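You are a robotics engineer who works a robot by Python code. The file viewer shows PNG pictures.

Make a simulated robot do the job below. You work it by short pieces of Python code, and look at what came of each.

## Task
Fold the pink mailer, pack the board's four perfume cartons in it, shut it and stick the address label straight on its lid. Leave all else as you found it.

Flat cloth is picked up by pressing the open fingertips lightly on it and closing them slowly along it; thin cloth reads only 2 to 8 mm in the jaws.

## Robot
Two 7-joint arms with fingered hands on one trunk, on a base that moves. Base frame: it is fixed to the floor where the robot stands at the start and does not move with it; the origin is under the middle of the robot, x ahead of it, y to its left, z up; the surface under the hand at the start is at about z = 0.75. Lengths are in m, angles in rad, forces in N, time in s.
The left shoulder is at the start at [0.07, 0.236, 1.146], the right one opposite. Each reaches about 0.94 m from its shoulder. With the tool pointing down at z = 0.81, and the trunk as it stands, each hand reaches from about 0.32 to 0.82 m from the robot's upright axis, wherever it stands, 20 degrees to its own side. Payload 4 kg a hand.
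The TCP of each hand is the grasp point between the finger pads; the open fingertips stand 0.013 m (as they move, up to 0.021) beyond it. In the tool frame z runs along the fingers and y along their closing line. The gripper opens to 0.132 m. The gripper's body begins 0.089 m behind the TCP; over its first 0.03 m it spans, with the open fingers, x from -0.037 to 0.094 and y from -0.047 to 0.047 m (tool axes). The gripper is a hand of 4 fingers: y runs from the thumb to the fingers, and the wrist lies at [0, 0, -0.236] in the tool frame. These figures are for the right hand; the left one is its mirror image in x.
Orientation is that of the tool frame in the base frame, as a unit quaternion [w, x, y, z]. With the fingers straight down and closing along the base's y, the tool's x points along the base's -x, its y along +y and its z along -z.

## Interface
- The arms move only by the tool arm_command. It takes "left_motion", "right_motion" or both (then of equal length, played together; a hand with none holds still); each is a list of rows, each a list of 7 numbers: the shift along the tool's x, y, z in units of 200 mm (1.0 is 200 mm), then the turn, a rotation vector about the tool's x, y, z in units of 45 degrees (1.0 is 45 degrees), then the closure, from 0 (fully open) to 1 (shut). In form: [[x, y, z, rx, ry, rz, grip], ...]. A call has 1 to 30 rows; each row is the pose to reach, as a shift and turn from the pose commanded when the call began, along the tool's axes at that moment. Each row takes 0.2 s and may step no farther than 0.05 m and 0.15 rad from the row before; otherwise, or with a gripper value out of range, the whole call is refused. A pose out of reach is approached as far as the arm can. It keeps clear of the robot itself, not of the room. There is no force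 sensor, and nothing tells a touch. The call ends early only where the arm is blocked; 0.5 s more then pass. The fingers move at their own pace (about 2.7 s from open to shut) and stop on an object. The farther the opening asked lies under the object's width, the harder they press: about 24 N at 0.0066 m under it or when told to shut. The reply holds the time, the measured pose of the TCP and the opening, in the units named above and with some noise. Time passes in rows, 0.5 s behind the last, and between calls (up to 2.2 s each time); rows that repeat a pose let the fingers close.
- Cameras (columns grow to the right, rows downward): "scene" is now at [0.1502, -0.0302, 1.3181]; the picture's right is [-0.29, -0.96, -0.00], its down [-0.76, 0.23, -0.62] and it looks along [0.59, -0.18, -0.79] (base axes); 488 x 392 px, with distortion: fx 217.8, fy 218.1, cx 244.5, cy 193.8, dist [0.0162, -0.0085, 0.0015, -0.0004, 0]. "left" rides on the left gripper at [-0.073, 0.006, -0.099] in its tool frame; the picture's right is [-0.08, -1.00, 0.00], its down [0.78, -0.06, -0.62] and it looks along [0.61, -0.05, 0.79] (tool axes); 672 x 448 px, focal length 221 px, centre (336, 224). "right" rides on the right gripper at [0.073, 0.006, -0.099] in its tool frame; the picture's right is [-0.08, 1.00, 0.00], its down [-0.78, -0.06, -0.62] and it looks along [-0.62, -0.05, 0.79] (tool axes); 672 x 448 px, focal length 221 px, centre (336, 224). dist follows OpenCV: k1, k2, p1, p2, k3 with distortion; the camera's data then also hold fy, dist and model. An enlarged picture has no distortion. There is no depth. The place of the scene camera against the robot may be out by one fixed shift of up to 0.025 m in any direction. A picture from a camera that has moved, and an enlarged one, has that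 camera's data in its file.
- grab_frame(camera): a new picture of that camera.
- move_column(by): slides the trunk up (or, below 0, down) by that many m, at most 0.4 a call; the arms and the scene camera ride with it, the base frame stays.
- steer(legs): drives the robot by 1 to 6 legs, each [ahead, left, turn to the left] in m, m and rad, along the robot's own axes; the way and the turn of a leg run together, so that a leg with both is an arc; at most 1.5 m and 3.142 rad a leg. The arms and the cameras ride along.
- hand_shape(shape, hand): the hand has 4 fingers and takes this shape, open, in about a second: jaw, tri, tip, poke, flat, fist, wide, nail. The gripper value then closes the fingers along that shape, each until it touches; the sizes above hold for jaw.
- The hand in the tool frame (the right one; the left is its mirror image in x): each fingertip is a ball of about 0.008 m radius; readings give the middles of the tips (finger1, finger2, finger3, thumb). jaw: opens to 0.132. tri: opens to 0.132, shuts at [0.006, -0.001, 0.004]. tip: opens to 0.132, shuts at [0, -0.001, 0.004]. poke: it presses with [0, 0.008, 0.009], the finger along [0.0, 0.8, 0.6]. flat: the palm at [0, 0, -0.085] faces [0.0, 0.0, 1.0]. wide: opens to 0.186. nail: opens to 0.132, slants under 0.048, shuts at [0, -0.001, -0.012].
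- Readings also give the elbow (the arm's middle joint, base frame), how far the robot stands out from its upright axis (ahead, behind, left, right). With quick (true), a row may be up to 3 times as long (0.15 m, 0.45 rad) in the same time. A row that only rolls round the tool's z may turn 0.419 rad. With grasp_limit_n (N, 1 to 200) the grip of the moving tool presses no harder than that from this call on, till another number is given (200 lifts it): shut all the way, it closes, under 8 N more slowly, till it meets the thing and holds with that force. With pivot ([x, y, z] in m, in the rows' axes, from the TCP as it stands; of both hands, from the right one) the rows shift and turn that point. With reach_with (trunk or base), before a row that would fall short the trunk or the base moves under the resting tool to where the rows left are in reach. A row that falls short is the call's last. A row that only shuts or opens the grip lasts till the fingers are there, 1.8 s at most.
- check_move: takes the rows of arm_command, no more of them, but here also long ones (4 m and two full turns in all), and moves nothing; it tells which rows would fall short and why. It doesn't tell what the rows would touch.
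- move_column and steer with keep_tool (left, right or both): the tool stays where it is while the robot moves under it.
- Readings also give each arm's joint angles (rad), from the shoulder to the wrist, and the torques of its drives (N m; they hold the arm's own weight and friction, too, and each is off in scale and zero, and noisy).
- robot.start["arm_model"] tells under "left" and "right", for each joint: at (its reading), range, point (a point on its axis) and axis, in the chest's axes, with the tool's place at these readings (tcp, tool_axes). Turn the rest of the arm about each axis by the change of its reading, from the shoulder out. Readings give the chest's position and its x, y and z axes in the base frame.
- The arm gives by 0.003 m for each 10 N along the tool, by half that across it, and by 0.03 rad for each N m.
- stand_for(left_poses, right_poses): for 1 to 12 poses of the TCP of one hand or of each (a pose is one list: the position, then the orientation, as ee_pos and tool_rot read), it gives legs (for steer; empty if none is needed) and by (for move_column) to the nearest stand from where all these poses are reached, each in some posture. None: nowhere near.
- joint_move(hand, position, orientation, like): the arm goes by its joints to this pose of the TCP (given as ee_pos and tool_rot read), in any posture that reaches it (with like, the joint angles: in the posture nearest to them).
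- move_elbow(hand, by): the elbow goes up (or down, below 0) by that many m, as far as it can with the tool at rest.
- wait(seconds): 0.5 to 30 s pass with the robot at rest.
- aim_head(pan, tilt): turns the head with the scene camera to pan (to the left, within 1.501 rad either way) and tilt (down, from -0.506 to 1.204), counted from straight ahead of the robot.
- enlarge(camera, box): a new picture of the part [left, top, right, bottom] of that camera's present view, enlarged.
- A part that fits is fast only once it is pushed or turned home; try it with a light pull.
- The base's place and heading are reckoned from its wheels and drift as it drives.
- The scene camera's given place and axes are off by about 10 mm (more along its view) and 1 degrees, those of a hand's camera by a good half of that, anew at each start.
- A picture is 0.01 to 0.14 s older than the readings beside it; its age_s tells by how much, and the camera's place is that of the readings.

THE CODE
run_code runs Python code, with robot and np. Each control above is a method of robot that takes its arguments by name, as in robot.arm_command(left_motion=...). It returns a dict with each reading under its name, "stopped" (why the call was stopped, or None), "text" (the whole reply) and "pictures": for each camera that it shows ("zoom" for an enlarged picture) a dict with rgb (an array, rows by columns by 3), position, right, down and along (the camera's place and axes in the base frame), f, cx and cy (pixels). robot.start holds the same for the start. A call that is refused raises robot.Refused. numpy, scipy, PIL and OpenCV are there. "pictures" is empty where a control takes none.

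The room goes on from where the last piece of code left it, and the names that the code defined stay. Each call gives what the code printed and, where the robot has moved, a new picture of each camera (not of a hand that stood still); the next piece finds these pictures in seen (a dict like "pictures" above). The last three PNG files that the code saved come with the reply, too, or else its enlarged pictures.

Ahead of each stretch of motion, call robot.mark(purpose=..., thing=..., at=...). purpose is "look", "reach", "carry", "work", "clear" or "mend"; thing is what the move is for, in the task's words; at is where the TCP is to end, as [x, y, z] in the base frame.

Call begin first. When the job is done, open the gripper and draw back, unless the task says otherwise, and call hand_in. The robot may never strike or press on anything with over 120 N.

Request:
begin()

```text
The code runs in /workdir/runs/start0.
time: 0.0
left_ee_pos: [0.5305, -0.0014, 1.0241]
left_tool_rot: [0.0, -0.001, 1.0, 0.0]
left_grip_width: 0.1319
left_shape: jaw
left_fingertips: [[-0.0235, 0.0741, 0.0051], [-0.0001, 0.0741, 0.0049], [0.0229, 0.0737, 0.0053], [0.0007, -0.0765, 0.0043]]
left_joint angles: [2.166, 0.103, -1.843, 1.433, -1.461, 0.613, -1.859]
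left_joint torques: [22.61, 4.91, 8.68, -3.9, 0.03, -0.01, 0.29]
left_elbow: [0.364, 0.2405, 1.3353]
right_ee_pos: [0.448, -0.3351, 1.049]
right_tool_rot: [-0.001, 0.0, 1.0, 0.001]
right_grip_width: 0.1318
right_shape: jaw
right_fingertips: [[0.0225, 0.0732, 0.0052], [-0.0005, 0.0742, 0.0054], [-0.0237, 0.0744, 0.0051], [0.0007, -0.0748, 0.005]]
right_joint angles: [-0.229, 2.489, 0.377, 2.023, -1.087, 0.771, 0.948]
right_joint torques: [11.39, 7.84, 5.07, -5.56, -0.03, -0.02, -0.07]
right_elbow: [0.1618, -0.4367, 1.4153]
trunk travel left (down, up): [-0.625, 0.315]
robot x, y, heading: [-0.0035, -0.0018, -0.0]
stands out: [0.632, 0.288, 0.311, 0.521]
chest position: [0.0034, -0.0009, 1.1457]
chest axes: [[1.0, 0.0, -0.0033], [0.0, 1.0, 0.0012], [0.0033, -0.0012, 1.0]]
head pan, tilt: [-0.29, 0.904]
at 0 s; pictures: scene, right, left
```

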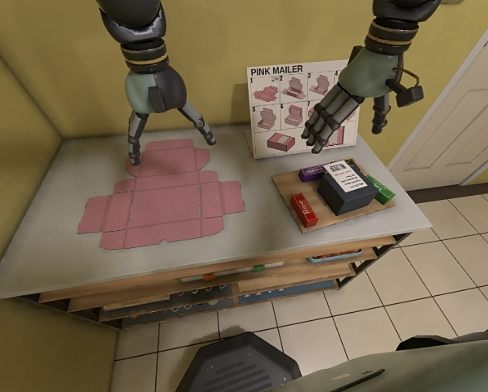

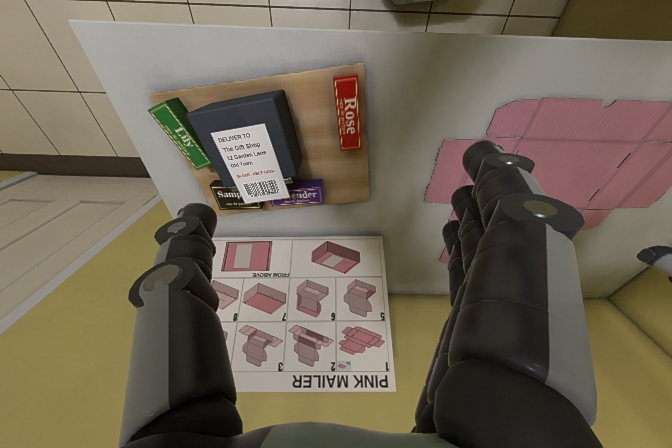

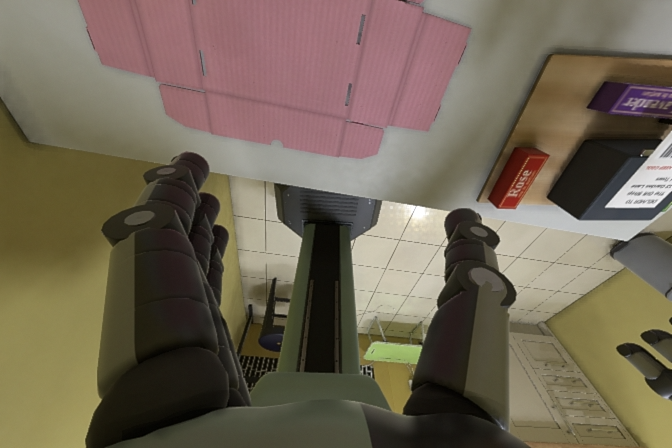

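```python
from PIL import Image
import cv2, json
print(robot.start.keys())
for k,v in robot.start['pictures'].items():
    print(k,{a:(b if a!='rgb' else b.shape) for a,b in v.items()})
def sv(p,name):
    Image.fromarray(np.asarray(p['rgb']).astype(np.uint8)).save(name)
r=robot.enlarge(camera='right',box=[195,225,405,400]); sv(r['pictures']['zoom'],'a.png')
im=Image.open('a.png').rotate(180); im.save('a.png'); print(im.size)
r=robot.enlarge(camera='scene',box=[240,55,370,165]); sv(r['pictures']['zoom'],'b.png')
r=robot.enlarge(camera='scene',box=[65,120,260,265]); sv(r['pictures']['zoom'],'c.png')
print(r['text'])
print(robot.start['arm_model'])
```

```text
dict_keys(['stopped', 'text', 'time', 'left_ee_pos', 'left_tool_rot', 'left_grip_width', 'left_shape', 'left_fingertips', 'left_joint angles', 'left_joint torques', 'left_elbow', 'right_ee_pos', 'right_tool_rot', 'right_grip_width', 'right_shape', 'right_fingertips', 'right_joint angles', 'right_joint torques', 'right_elbow', 'trunk travel left (down, up)', 'robot x, y, heading', 'stands out', 'chest position', 'chest axes', 'head pan, tilt', 'pictures', 'arm_model'])
scene {'position': array([ 0.1502, -0.0302,  1.3181]), 'right': array([-2.856e-01, -9.584e-01, -2.000e-04]), 'down': array([-0.7553,  0.2252, -0.6154]), 'along': array([ 0.5898, -0.1756, -0.7882]), 'f': 217.8, 'cx': 244.5, 'cy': 193.8, 'fy': 218.1, 'dist': array([ 0.0162, -0.0085,  0.0015, -0.0004,  0.    ]), 'model': 'radial', 'age_s': 0.027, 'rgb': (392, 488, 3)}
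right {'position': array([ 0.3741, -0.3296,  1.147 ]), 'right': array([0.0786, 0.9969, 0.0026]), 'down': array([ 0.7858, -0.0636,  0.6151]), 'along': array([ 0.6135, -0.0463, -0.7884]), 'f': 220.6, 'cx': 336.0, 'cy': 224.0, 'age_s': 0.019, 'rgb': (448, 672, 3)}
left {'position': array([0.6035, 0.0045, 1.1244]), 'right': array([ 7.79e-02, -9.97e-01, -1.00e-04]), 'down': array([-0.7843, -0.0613,  0.6173]), 'along': array([-0.6155, -0.0481, -0.7867]), 'f': 220.6, 'cx': 336.0, 'cy': 224.0, 'age_s': 0.04, 'rgb': (448, 672, 3)}
(672, 448)
2.52 times; it has an f, cx and cy of its own
{'left': {'at': [2.16683, 0.10297, -1.84307, 1.43379, -1.46067, 0.61226, -1.85895], 'range': [[-1.15192, 2.96706], [-0.40143, 2.56563], [-2.56563, 2.56563], [0.03491, 2.51327], [-1.46608, 1.46608], [-2.00713, 2.00713], [-3.00197, 3.00197]], 'point': [[0.0663, 0.1636, 0.0003], [0.0663, 0.2369, 0.0002], [0.1519, 0.2477, 0.0587], [0.3589, 0.2428, 0.1899], [0.4797, -0.0119, 0.1837], [0.5232, 0.0008, 0.1196], [0.5235, 0.0007, 0.0646]], 'axis': [[0.0, -1.0, 0.0012], [-0.564, 0.001, 0.8258], [-0.8214, -0.1035, -0.5609], [0.5204, 0.2666, -0.8113], [-0.7818, -0.2334, -0.5782], [-0.2842, 0.9588, -0.0028], [-0.0049, 0.0015, 1.0]], 'slides': [False, False, False, False, False, False, False], 'tcp': [0.5244, 0.0005, -0.1167], 'tool_axes': [[-1.0, 0.0001, -0.0049], [0.0001, 1.0, -0.0015], [0.0049, -0.0015, -1.0]]}, 'right': {'at': [-0.22916, 2.48866, 0.37769, 2.02284, -1.08664, 0.77231, 0.94736], 'range': [[-1.15192, 2.96706], [-0.40143, 2.56563], [-2.56563, 2.56563], [0.03491, 2.51327], [-1.46608, 1.46608], [-2.00713, 2.00713], [-3.00197, 3.00197]], 'point': [[0.0663, -0.1609, 0.0007], [0.0663, -0.2341, 0.0008], [0.0848, -0.2973, 0.0815], [0.1581, -0.4356, 0.2703], [0.3954, -0.3007, 0.1999], [0.4401, -0.3327,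 0.144], [0.4404, -0.3328, 0.089]], 'axis': [[0.0, -1.0, 0.0012], [-0.9746, 0.0003, 0.2239], [0.1779, -0.6065, 0.7749], [-0.233, 0.7391, 0.632], [0.5776, -0.4177, 0.7014], [0.584, 0.8117, 0.0024], [0.0055, -0.001, -1.0]], 'slides': [False, False, False, False, False, False, False], 'tcp': [0.4414, -0.3329, -0.0924], 'tool_axes': [[-1.0, 0.0002, -0.0055], [0.0002, 1.0, -0.001], [0.0055, -0.001, -1.0]]}}
at 0 s; pictures: a.png, b.png, c.png
```

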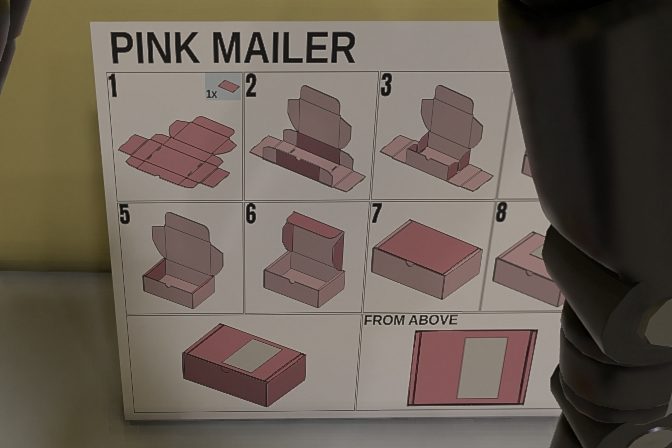

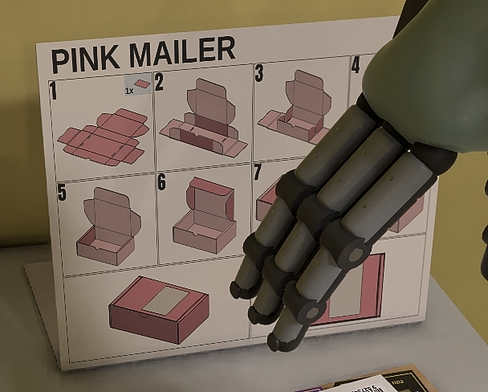

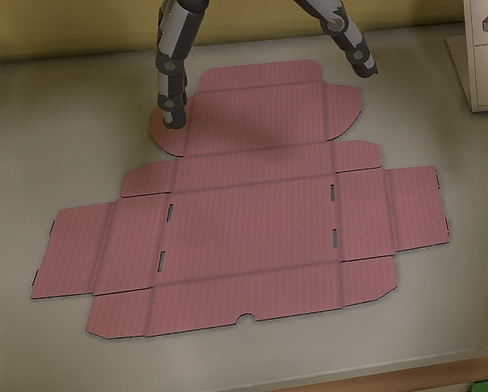

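```python
def zoom(cam,box,name,rot=0,up=1.5):
    r=robot.enlarge(camera=cam,box=box); p=r['pictures']['zoom']
    im=Image.fromarray(np.asarray(p['rgb']).astype(np.uint8))
    if rot: im=im.rotate(rot,expand=True)
    if up!=1: im=im.resize((int(im.width*up),int(im.height*up)),Image.LANCZOS)
    im.save(name); return p
zoom('right',[280,315,392,385],'a.png',180)
zoom('right',[215,315,327,385],'b.png',180)
zoom('right',[280,260,392,330],'c.png',180)
```

```text
at 0 s; pictures: a.png, b.png, c.png
```

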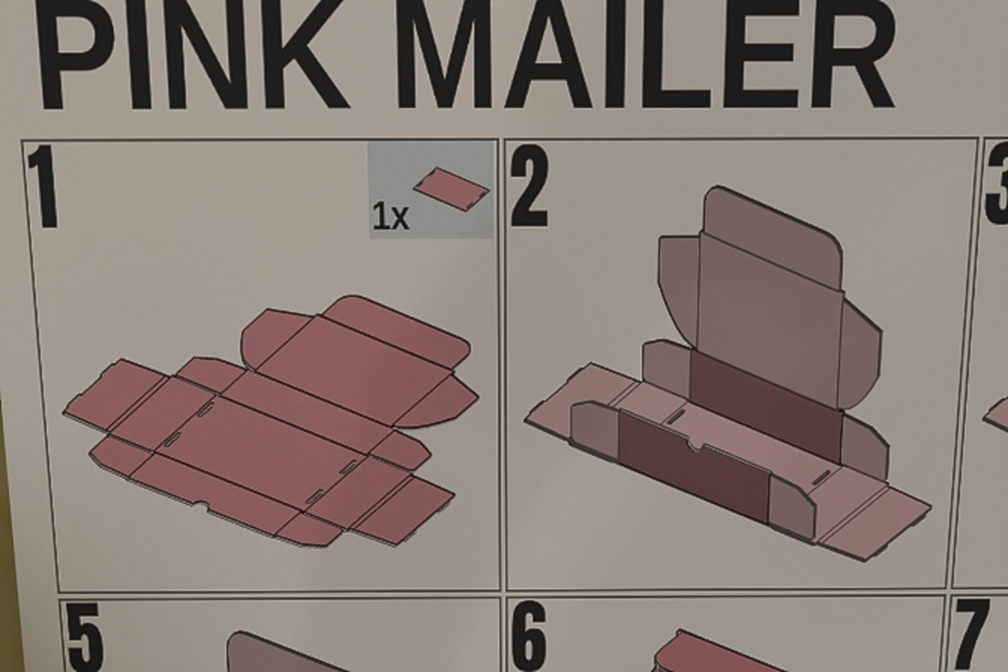

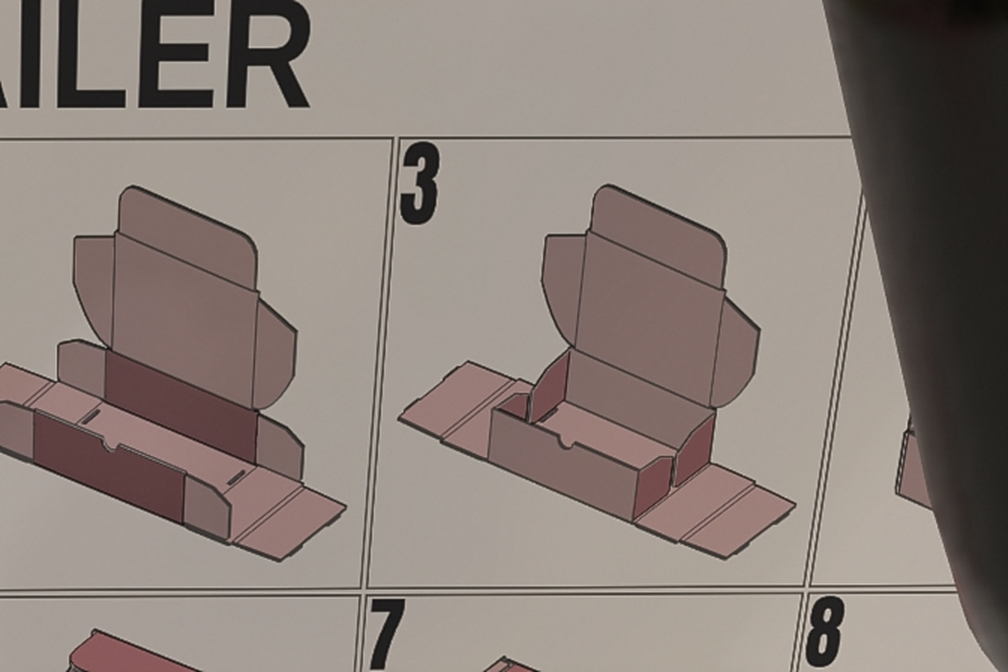

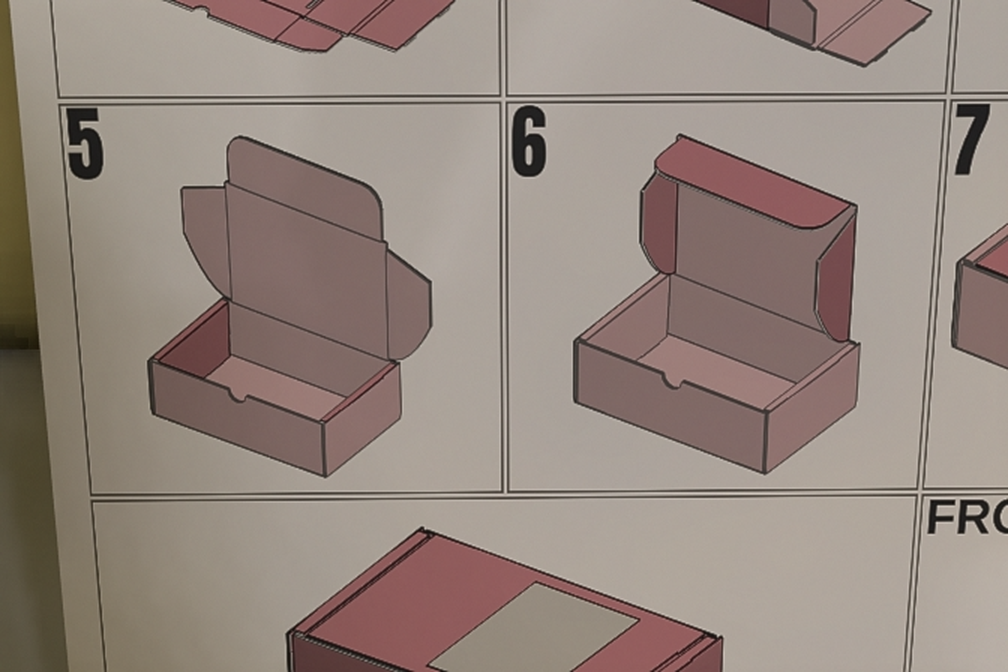

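```python
zoom('right',[205,235,327,325],'a.png',180)
zoom('right',[140,55,380,220],'b.png',0)
zoom('scene',[265,145,405,240],'c.png',0,2)
```

```text
at 0 s; pictures: a.png, b.png, c.png
```

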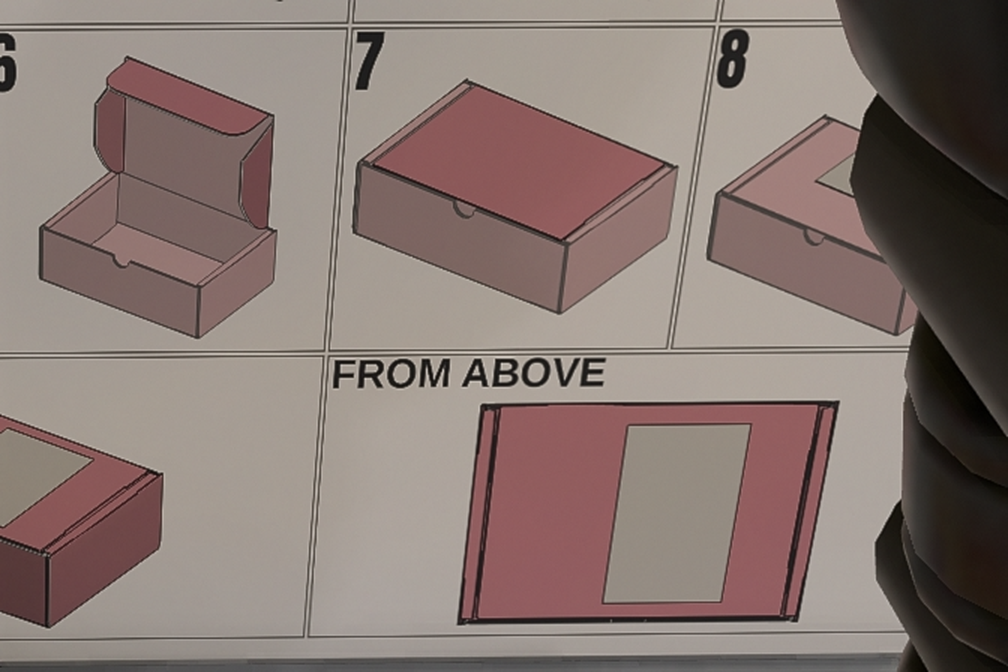

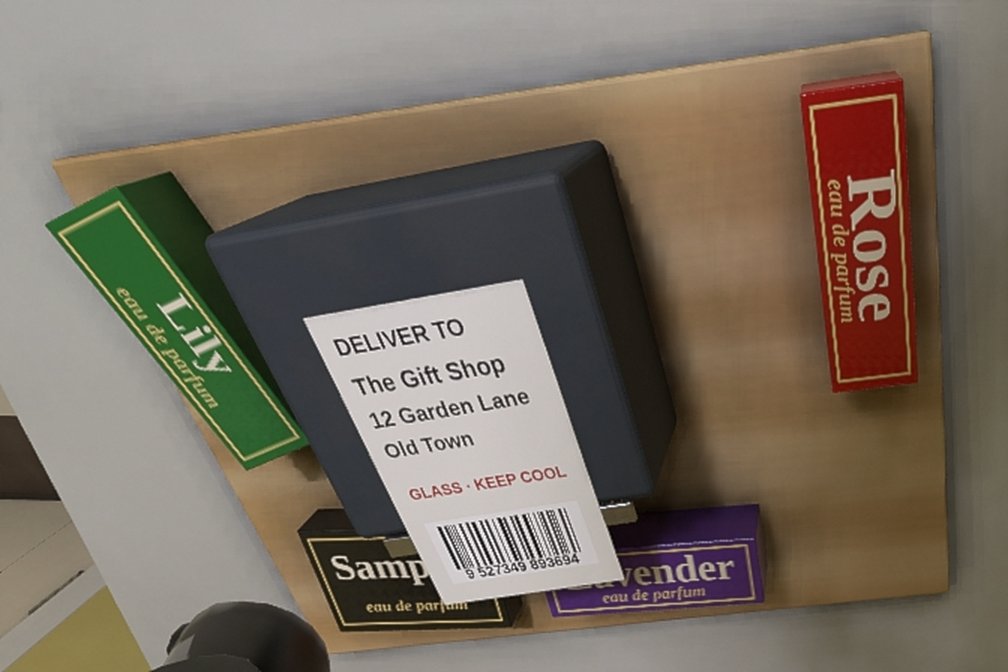

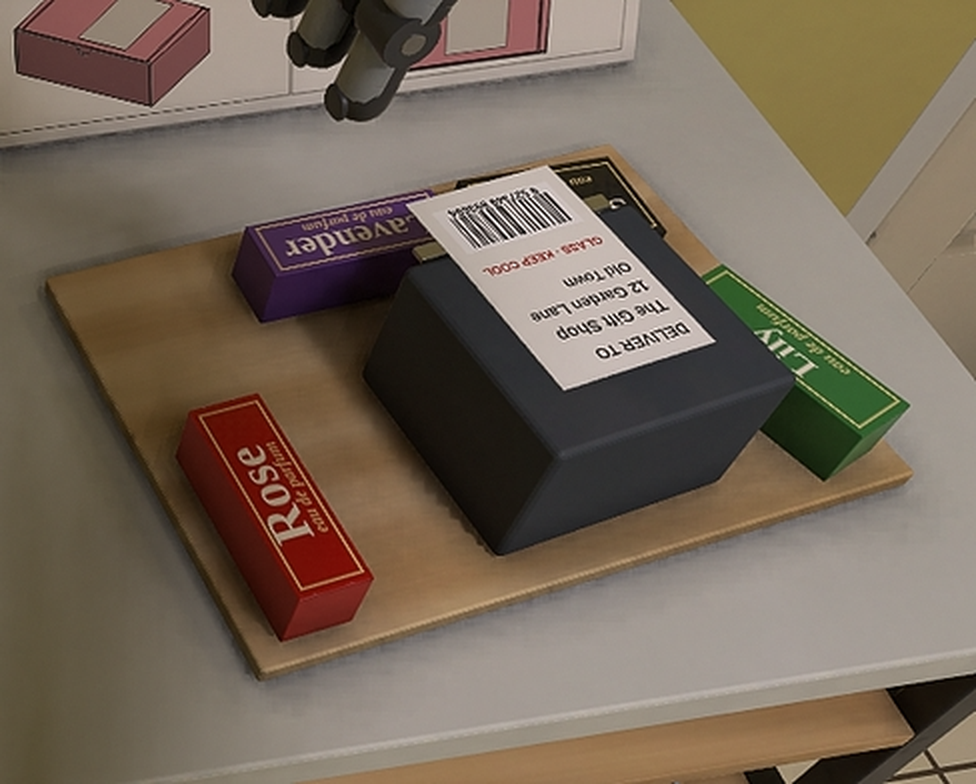

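```python
def proj(p,X):
    X=np.atleast_2d(np.asarray(X,float)); d=X-np.asarray(p['position'])
    x=d@np.asarray(p['right']); y=d@np.asarray(p['down']); z=d@np.asarray(p['along'])
    x=x/z; y=y/z
    if 'dist' in p and p['dist'] is not None:
        k1,k2,p1,p2,k3=p['dist']; r2=x*x+y*y; g=1+k1*r2+k2*r2**2+k3*r2**3
        x,y=x*g+2*p1*x*y+p2*(r2+2*x*x), y*g+p1*(r2+2*y*y)+2*p2*x*y
    uv=np.stack([p['cx']+p['f']*x,p['cy']+p.get('fy',p['f'])*y],-1)
    uv[z<=0]=-1e4
    return uv
def ray(p,u,v):
    x=(u-p['cx'])/p['f']; y=(v-p['cy'])/p.get('fy',p['f'])
    if 'dist' in p and p['dist'] is not None:
        k1,k2,p1,p2,k3=p['dist']; x0,y0=x,y
        for _ in range(10):
            r2=x*x+y*y; g=1+k1*r2+k2*r2**2+k3*r2**3
            x=(x0-2*p1*x*y-p2*(r2+2*x*x))/g; y=(y0-p1*(r2+2*y*y)-2*p2*x*y)/g
    d=np.asarray(p['along'])+x*np.asarray(p['right'])+y*np.asarray(p['down'])
    return np.asarray(p['position'],float),d/np.linalg.norm(d)
def onz(p,u,v,z):
    o,d=ray(p,u,v); return o+d*(z-o[2])/d[2]
def tri(obs):
    A=np.zeros((3,3));b=np.zeros(3)
    for p,u,v in obs:
        o,d=ray(p,u,v); M=np.eye(3)-np.outer(d,d); A+=M;b+=M@o
    X=np.linalg.solve(A,b)
    return X,[float(np.linalg.norm(np.cross(X-ray(p,u,v)[0],ray(p,u,v)[1]))) for p,u,v in obs]
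def ortho(p,z,x0,x1,y0,y1,s=2000,grid=0.05,name=None):
    # picture: up=+x, left=+y
    H=int((x1-x0)*s);W=int((y1-y0)*s)
    xs=x1-(np.arange(H)+.5)/s; ys=y1-(np.arange(W)+.5)/s
    XX,YY=np.meshgrid(xs,ys,indexing='ij')
    uv=proj(p,np.stack([XX.ravel(),YY.ravel(),np.full(XX.size,z)],-1)).reshape(H,W,2).astype(np.float32)
    im=cv2.remap(np.asarray(p['rgb']).astype(np.uint8),uv[...,0]-0.5,uv[...,1]-0.5,cv2.INTER_CUBIC)
    im=np.ascontiguousarray(im)
    if grid:
        for x in np.arange(np.ceil(x0/grid)*grid,x1,grid):
            r=int((x1-x)*s); cv2.line(im,(0,r),(12,r),(255,255,0),1); cv2.putText(im,'%.2f'%x,(14,r+4),0,0.4,(255,255,0),1)
            for y in np.arange(np.ceil(y0/grid)*grid,y1,grid):
                c=int((y1-y)*s); cv2.drawMarker(im,(c,r),(0,255,255),cv2.MARKER_CROSS,6,1)
        for y in np.arange(np.ceil(y0/grid)*grid,y1,grid):
            c=int((y1-y)*s); cv2.putText(im,'%.2f'%y,(c-15,12),0,0.4,(255,255,0),1)
    if name: Image.fromarray(im).save(name)
    return im
def Z(cam,box): return robot.enlarge(camera=cam,box=box)['pictures']['zoom']
S0=robot.start['pictures']
zs=Z('scene',[65,120,260,265])
zl=Z('left',[60,0,480,200])
zr=Z('right',[420,70,672,240])
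print({k:v for k,v in zs.items() if k!='rgb'})
ortho(zs,0.752,0.3,0.8,-0.17,0.38,name='a.png')
ortho(zl,0.752,0.3,0.8,-0.17,0.38,name='b.png')
ortho(zr,0.752,0.3,0.8,-0.17,0.38,name='c.png')
```

```text
{'position': array([ 0.1502, -0.0302,  1.3181]), 'right': array([-2.856e-01, -9.584e-01, -2.000e-04]), 'down': array([-0.7553,  0.2252, -0.6154]), 'along': array([ 0.5898, -0.1756, -0.7882]), 'f': 548.8, 'cx': 448.8, 'cy': 199.2, 'age_s': 0.027}
at 0 s; pictures: a.png, b.png, c.png
```

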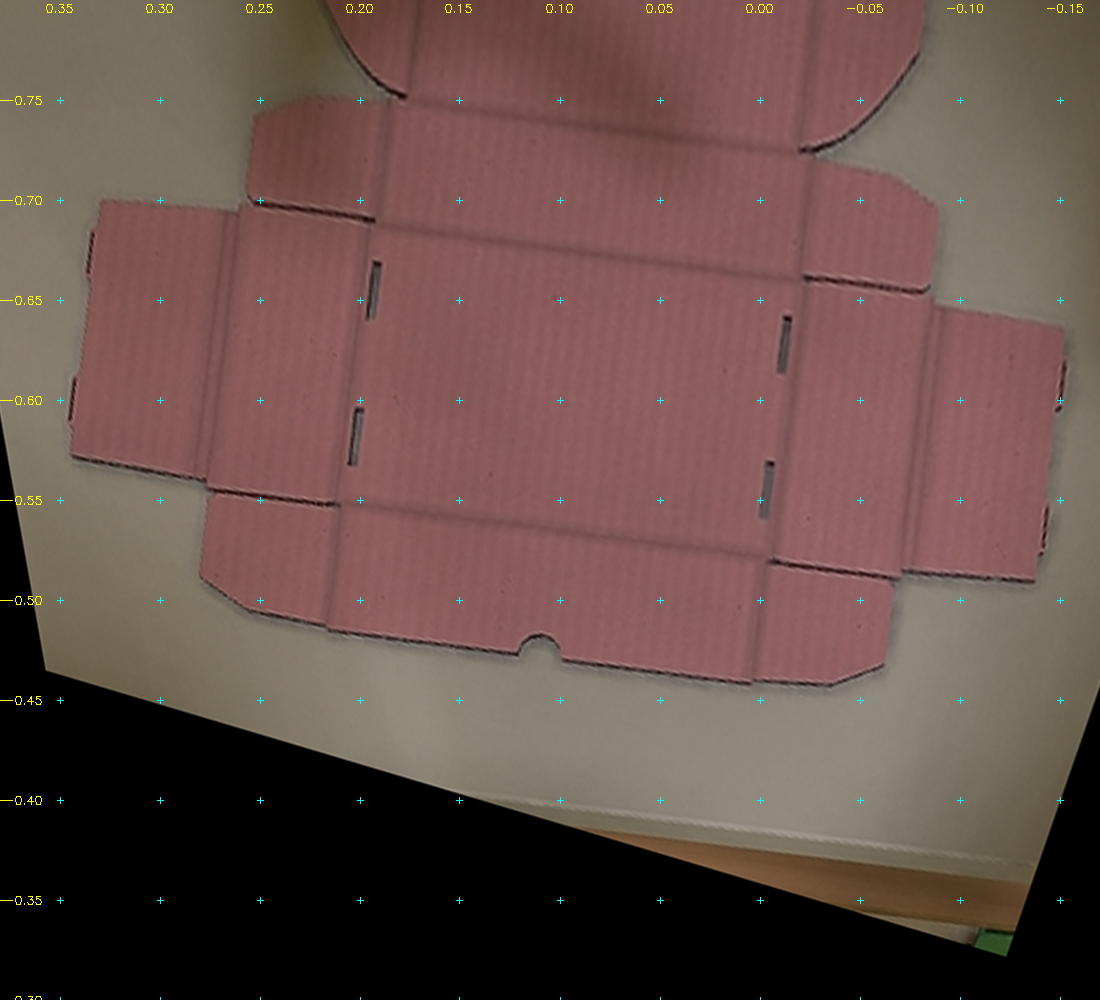

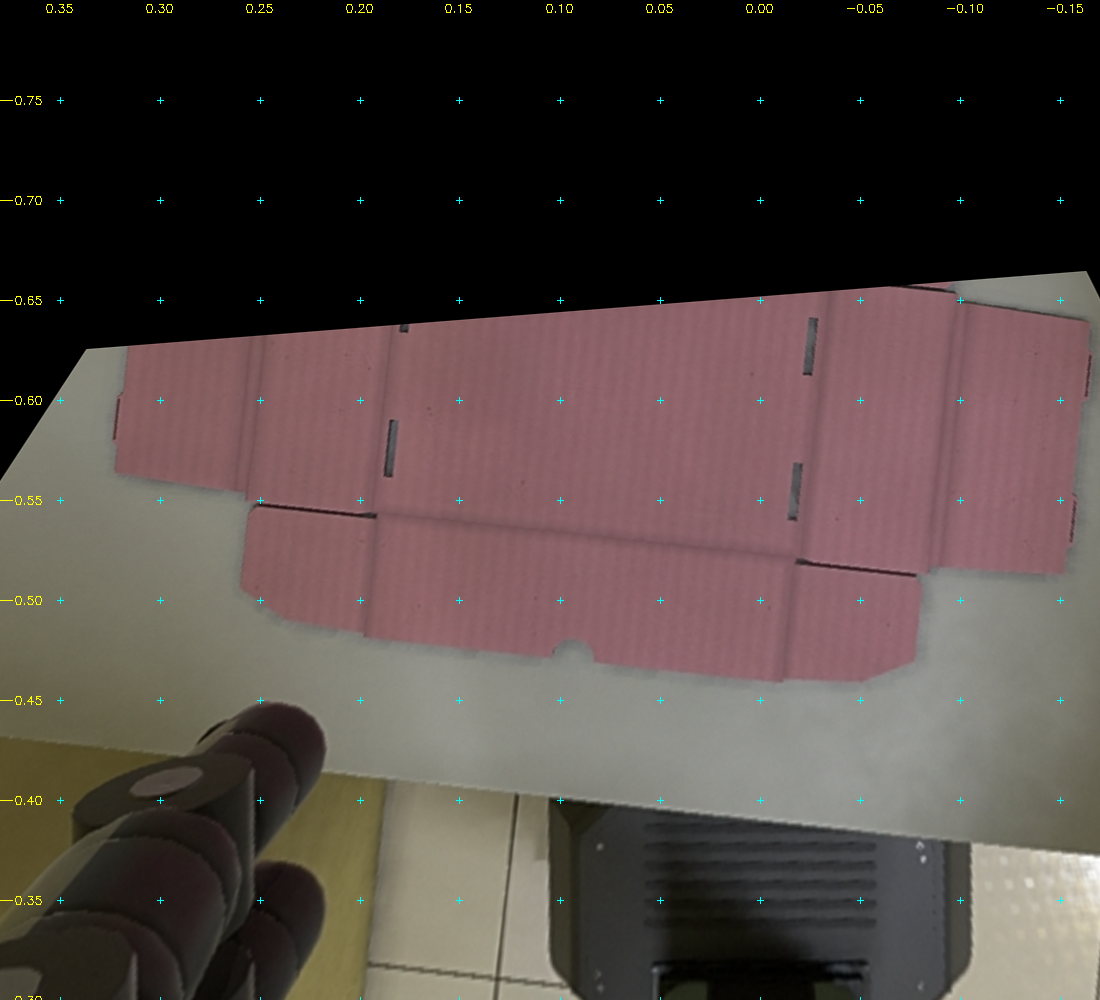

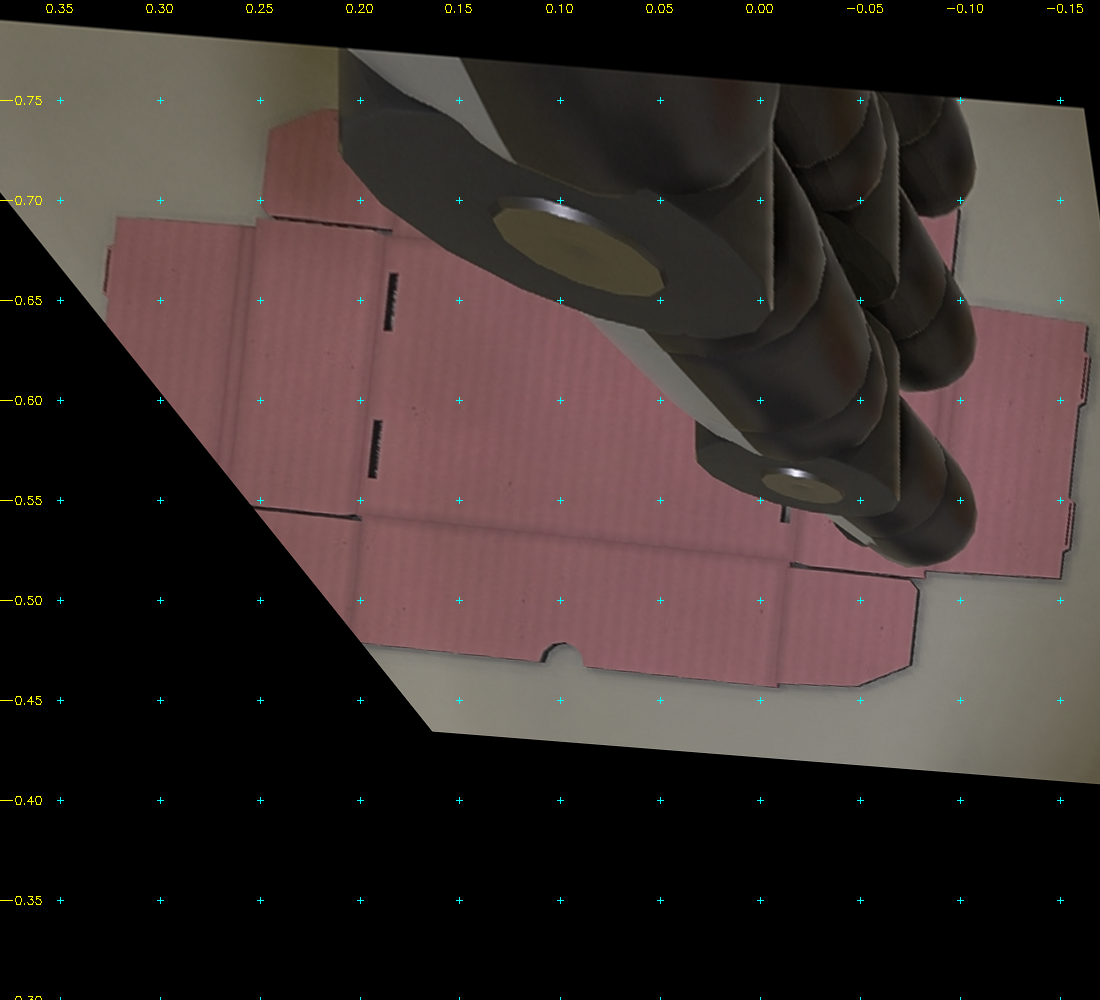

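```python
zoom('right',[415,130,500,210],'a.png',0,1.5)
zoom('right',[480,85,592,160],'b.png',0,1.5)
zoom('left',[330,0,480,165],'c.png',0,2)
```

```text
at 0 s; pictures: a.png, b.png, c.png
```

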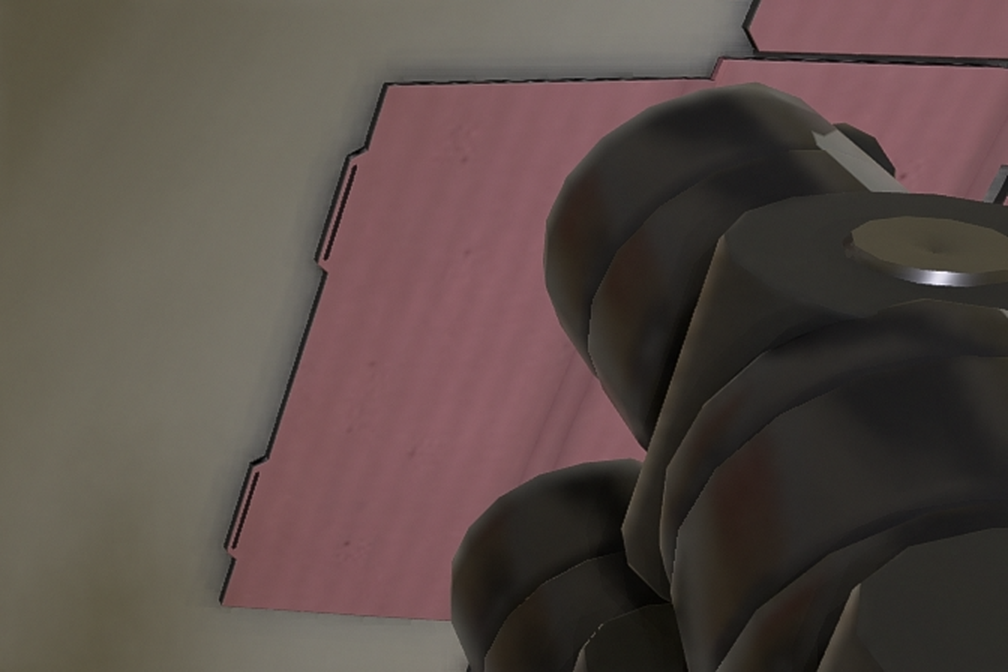

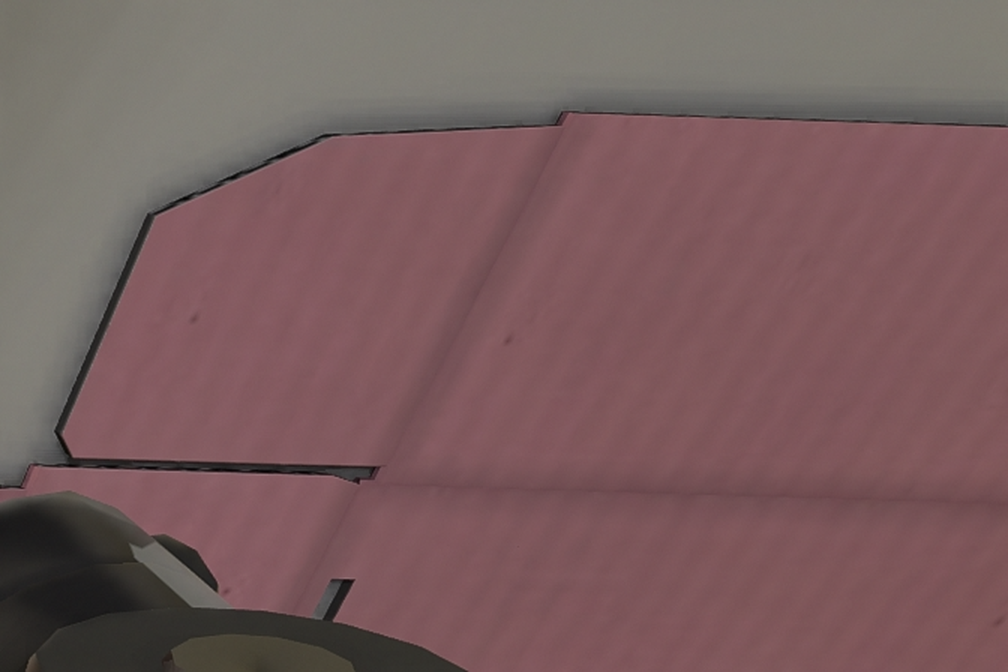

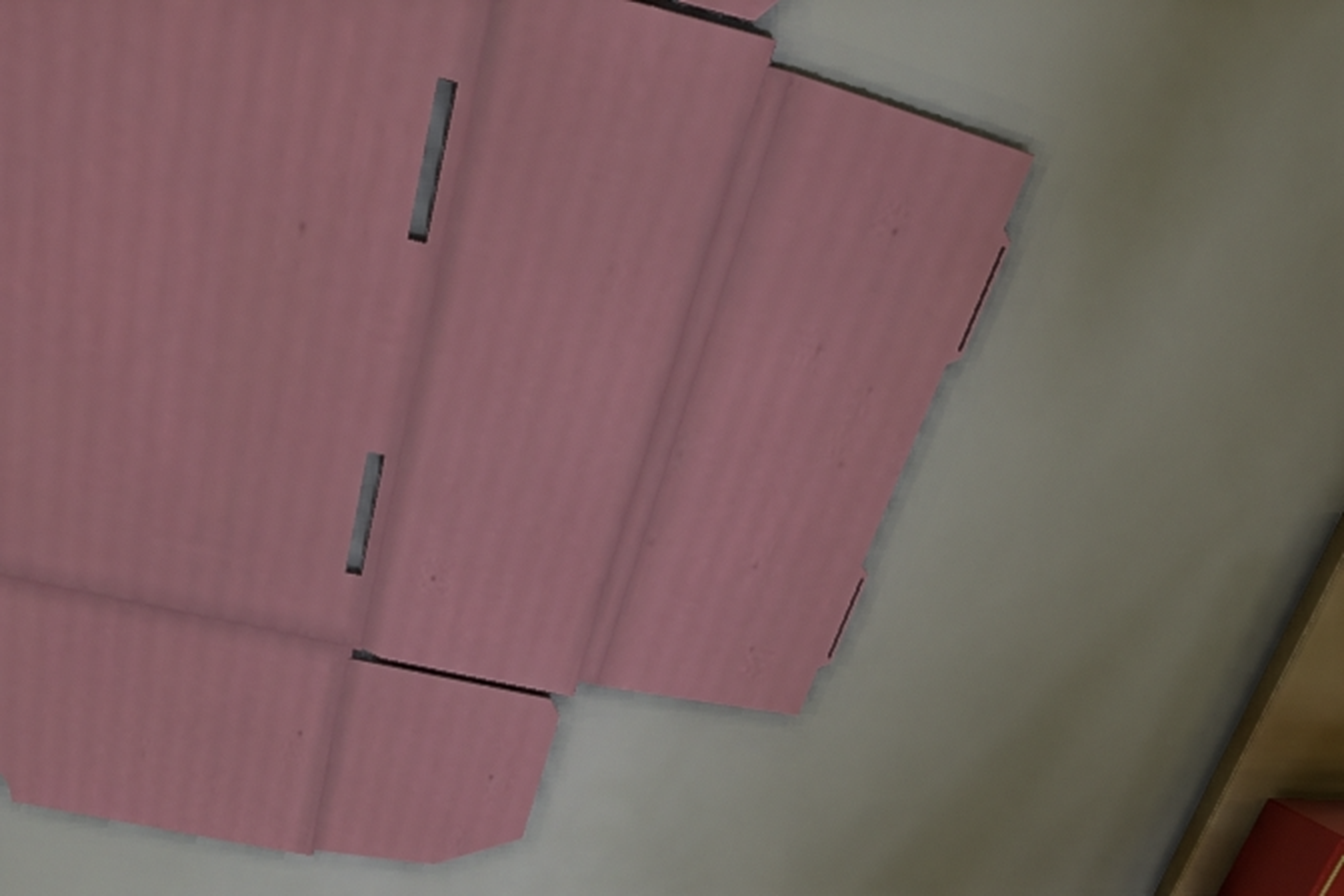

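```python
zoom('scene',[70,185,155,255],'a.png',0,2)
zoom('scene',[170,165,255,245],'b.png',0,2)
zoom('scene',[115,125,220,200],'c.png',0,2)
```

```text
at 0 s; pictures: a.png, b.png, c.png
```

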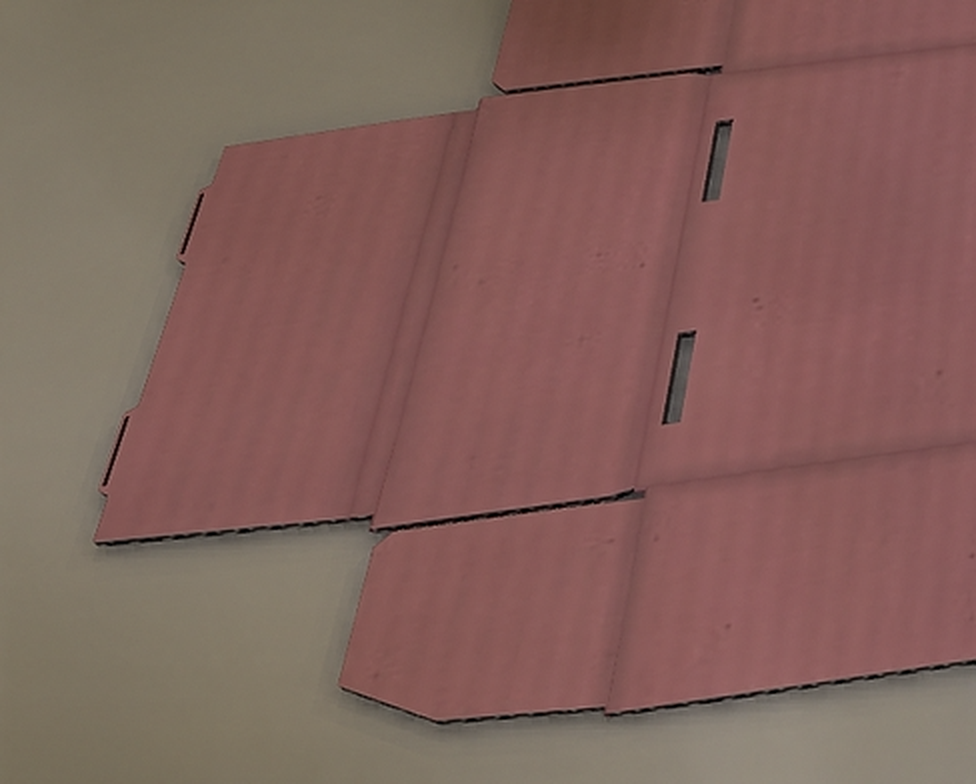

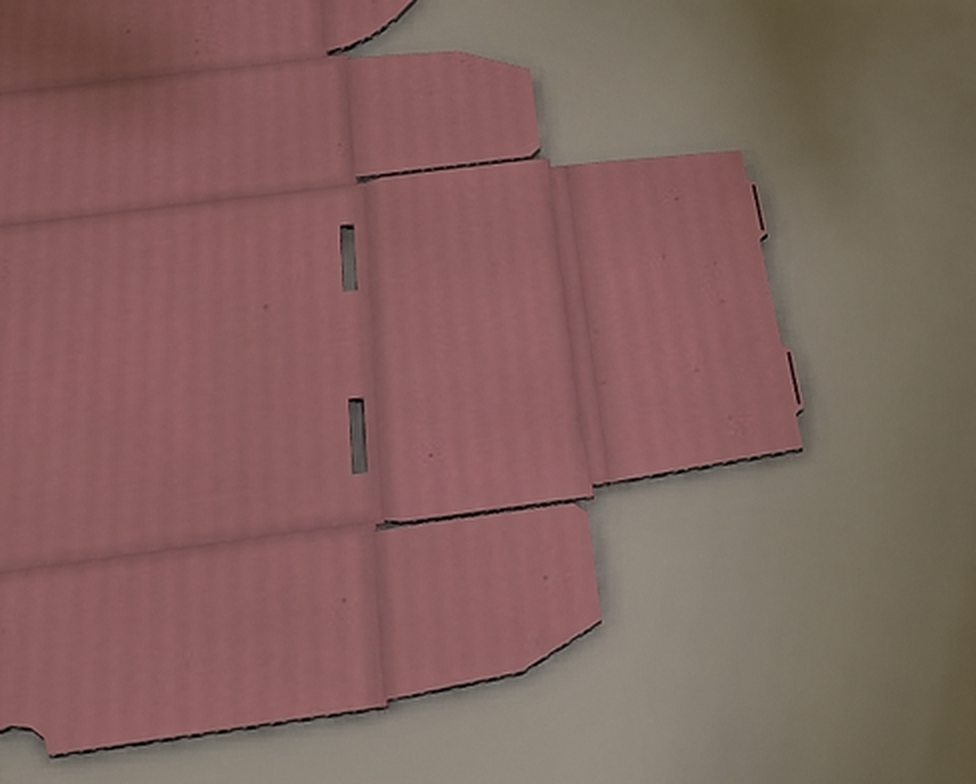

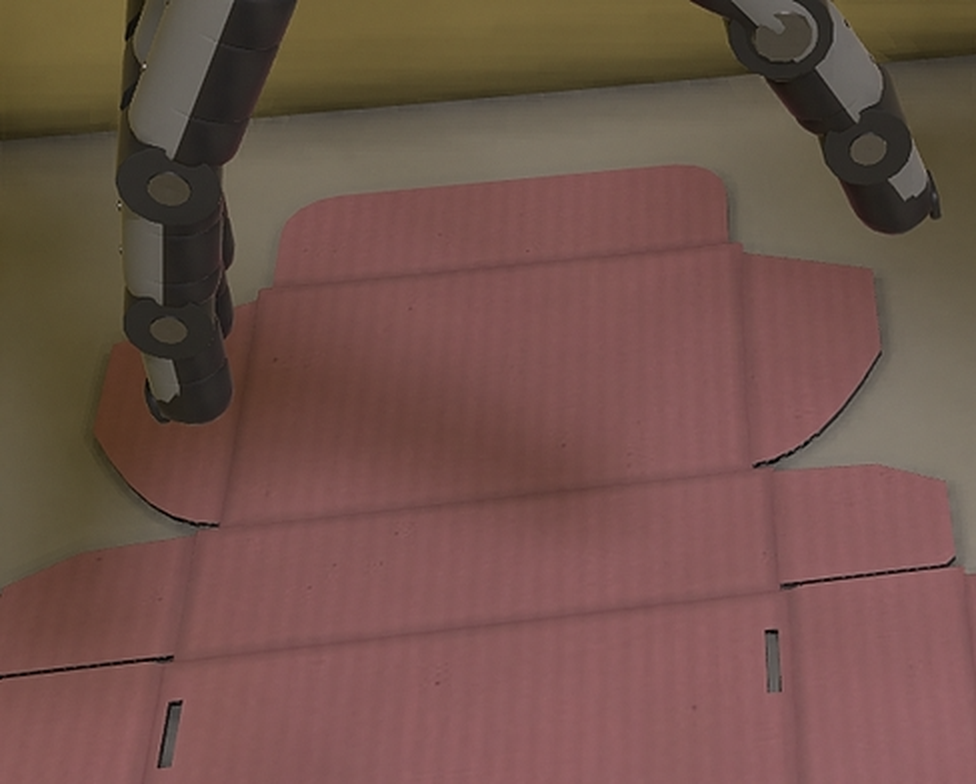

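```python
import time
zoom('scene',[90,30,250,175],'a.png',0,2.2)
zoom('scene',[285,30,440,165],'b.png',0,2.2)
ortho(S0['scene'],0.752,0.2,1.15,-0.75,0.75,s=800,grid=0.1,name='c.png')
```

```text
at 0 s; pictures: a.png, b.png, c.png
```

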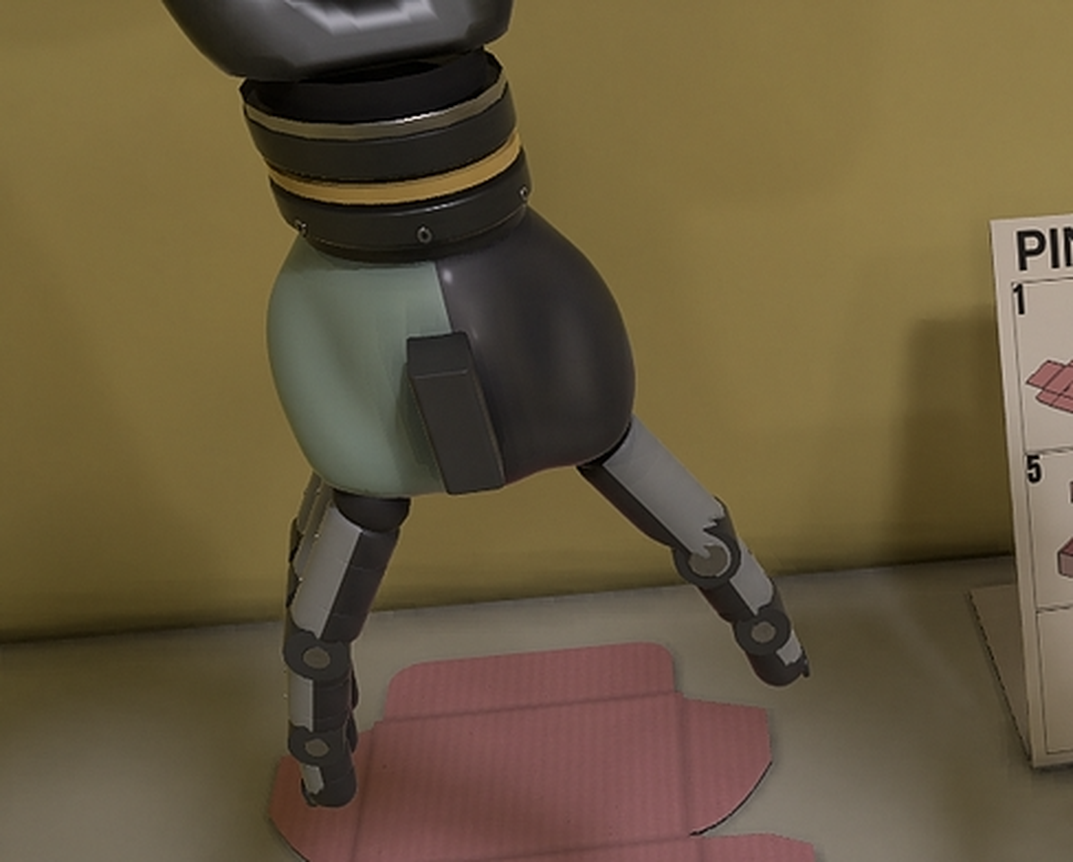

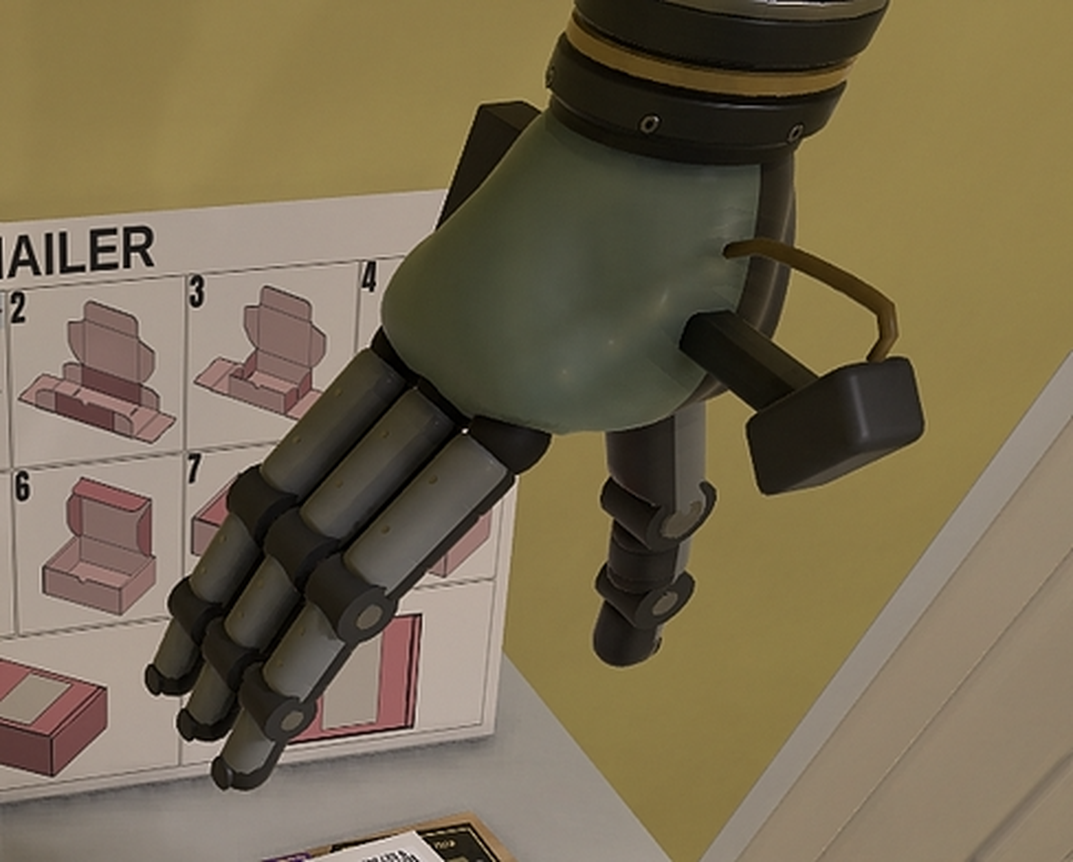

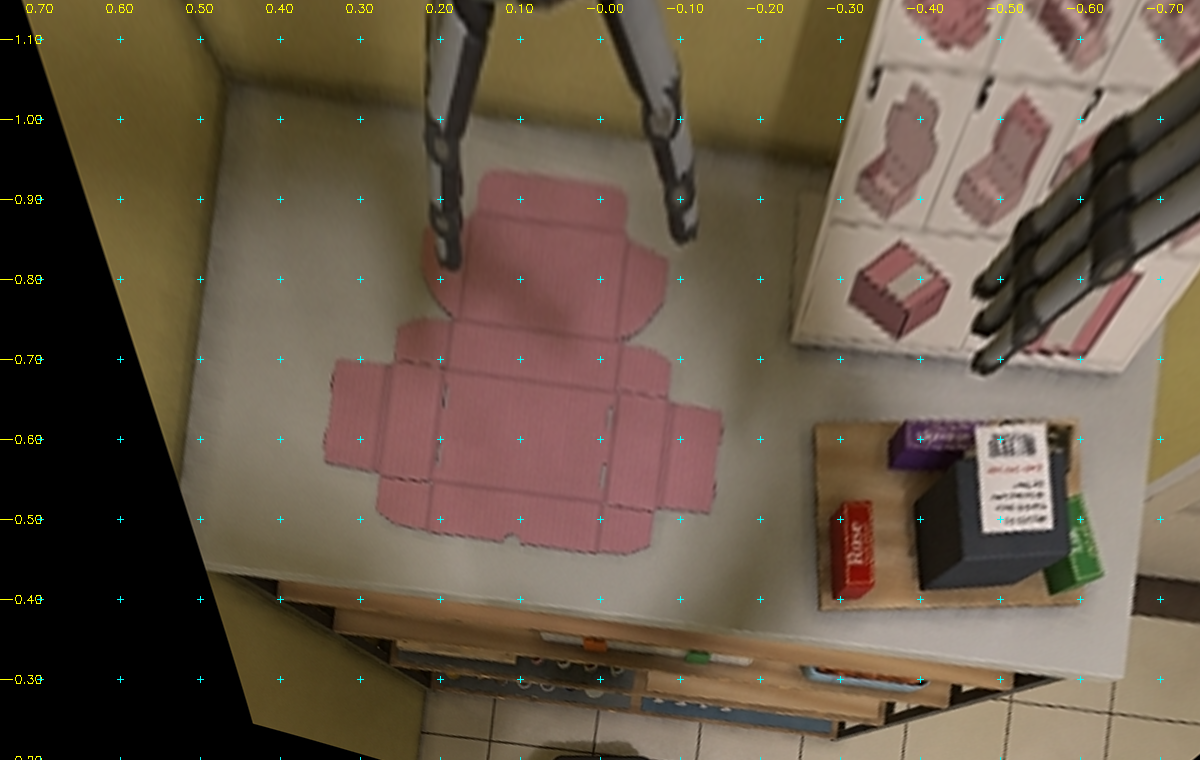

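```python
from scipy.spatial.transform import Rotation as Rot, Slerp
def q2R(q): return Rot.from_quat([q[1],q[2],q[3],q[0]]).as_matrix()
def R2q(R):
    q=Rot.from_matrix(R).as_quat(); return [float(q[3]),float(q[0]),float(q[1]),float(q[2])]
def planeview(p,O,A,B,a0,a1,b0,b1,s=4000,grid=0.02,name=None):
    # picture right=A, down=B
    W=int((a1-a0)*s);H=int((b1-b0)*s)
    a=a0+(np.arange(W)+.5)/s; b=b0+(np.arange(H)+.5)/s
    BB,AA=np.meshgrid(b,a,indexing='ij')
    X=np.asarray(O)+AA.reshape(-1,1)*np.asarray(A)+BB.reshape(-1,1)*np.asarray(B)
    uv=proj(p,X).reshape(H,W,2).astype(np.float32)
    im=np.ascontiguousarray(cv2.remap(np.asarray(p['rgb']).astype(np.uint8),uv[...,0]-0.5,uv[...,1]-0.5,cv2.INTER_CUBIC))
    if grid:
        for x in np.arange(np.ceil(b0/grid-1e-9)*grid,b1,grid):
            r=int((x-b0)*s); cv2.putText(im,'%.0f'%(x*1000),(2,r+4),0,0.4,(255,255,0),1)
            for y in np.arange(np.ceil(a0/grid-1e-9)*grid,a1,grid):
                c=int((y-a0)*s); cv2.drawMarker(im,(c,r),(0,255,255),cv2.MARKER_CROSS,5,1)
        for y in np.arange(np.ceil(a0/grid-1e-9)*grid,a1,grid):
            c=int((y-a0)*s); cv2.putText(im,'%.0f'%(y*1000),(c-12,12),0,0.4,(255,255,0),1)
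    if name: Image.fromarray(im).save(name)
    return im
st=robot.start
PL=np.array(st['left_ee_pos']);RL=q2R(st['left_tool_rot'])
p=Z('scene',[110,70,230,175])
planeview(p,PL+RL[:,0]*0.0,RL[:,1],RL[:,2],-0.12,0.12,-0.14,0.04,name='a.png')
zoom('scene',[190,118,230,152],'b.png',0,2)
zoom('scene',[118,138,158,172],'c.png',0,2)
```

```text
at 0 s; pictures: a.png, b.png, c.png
```

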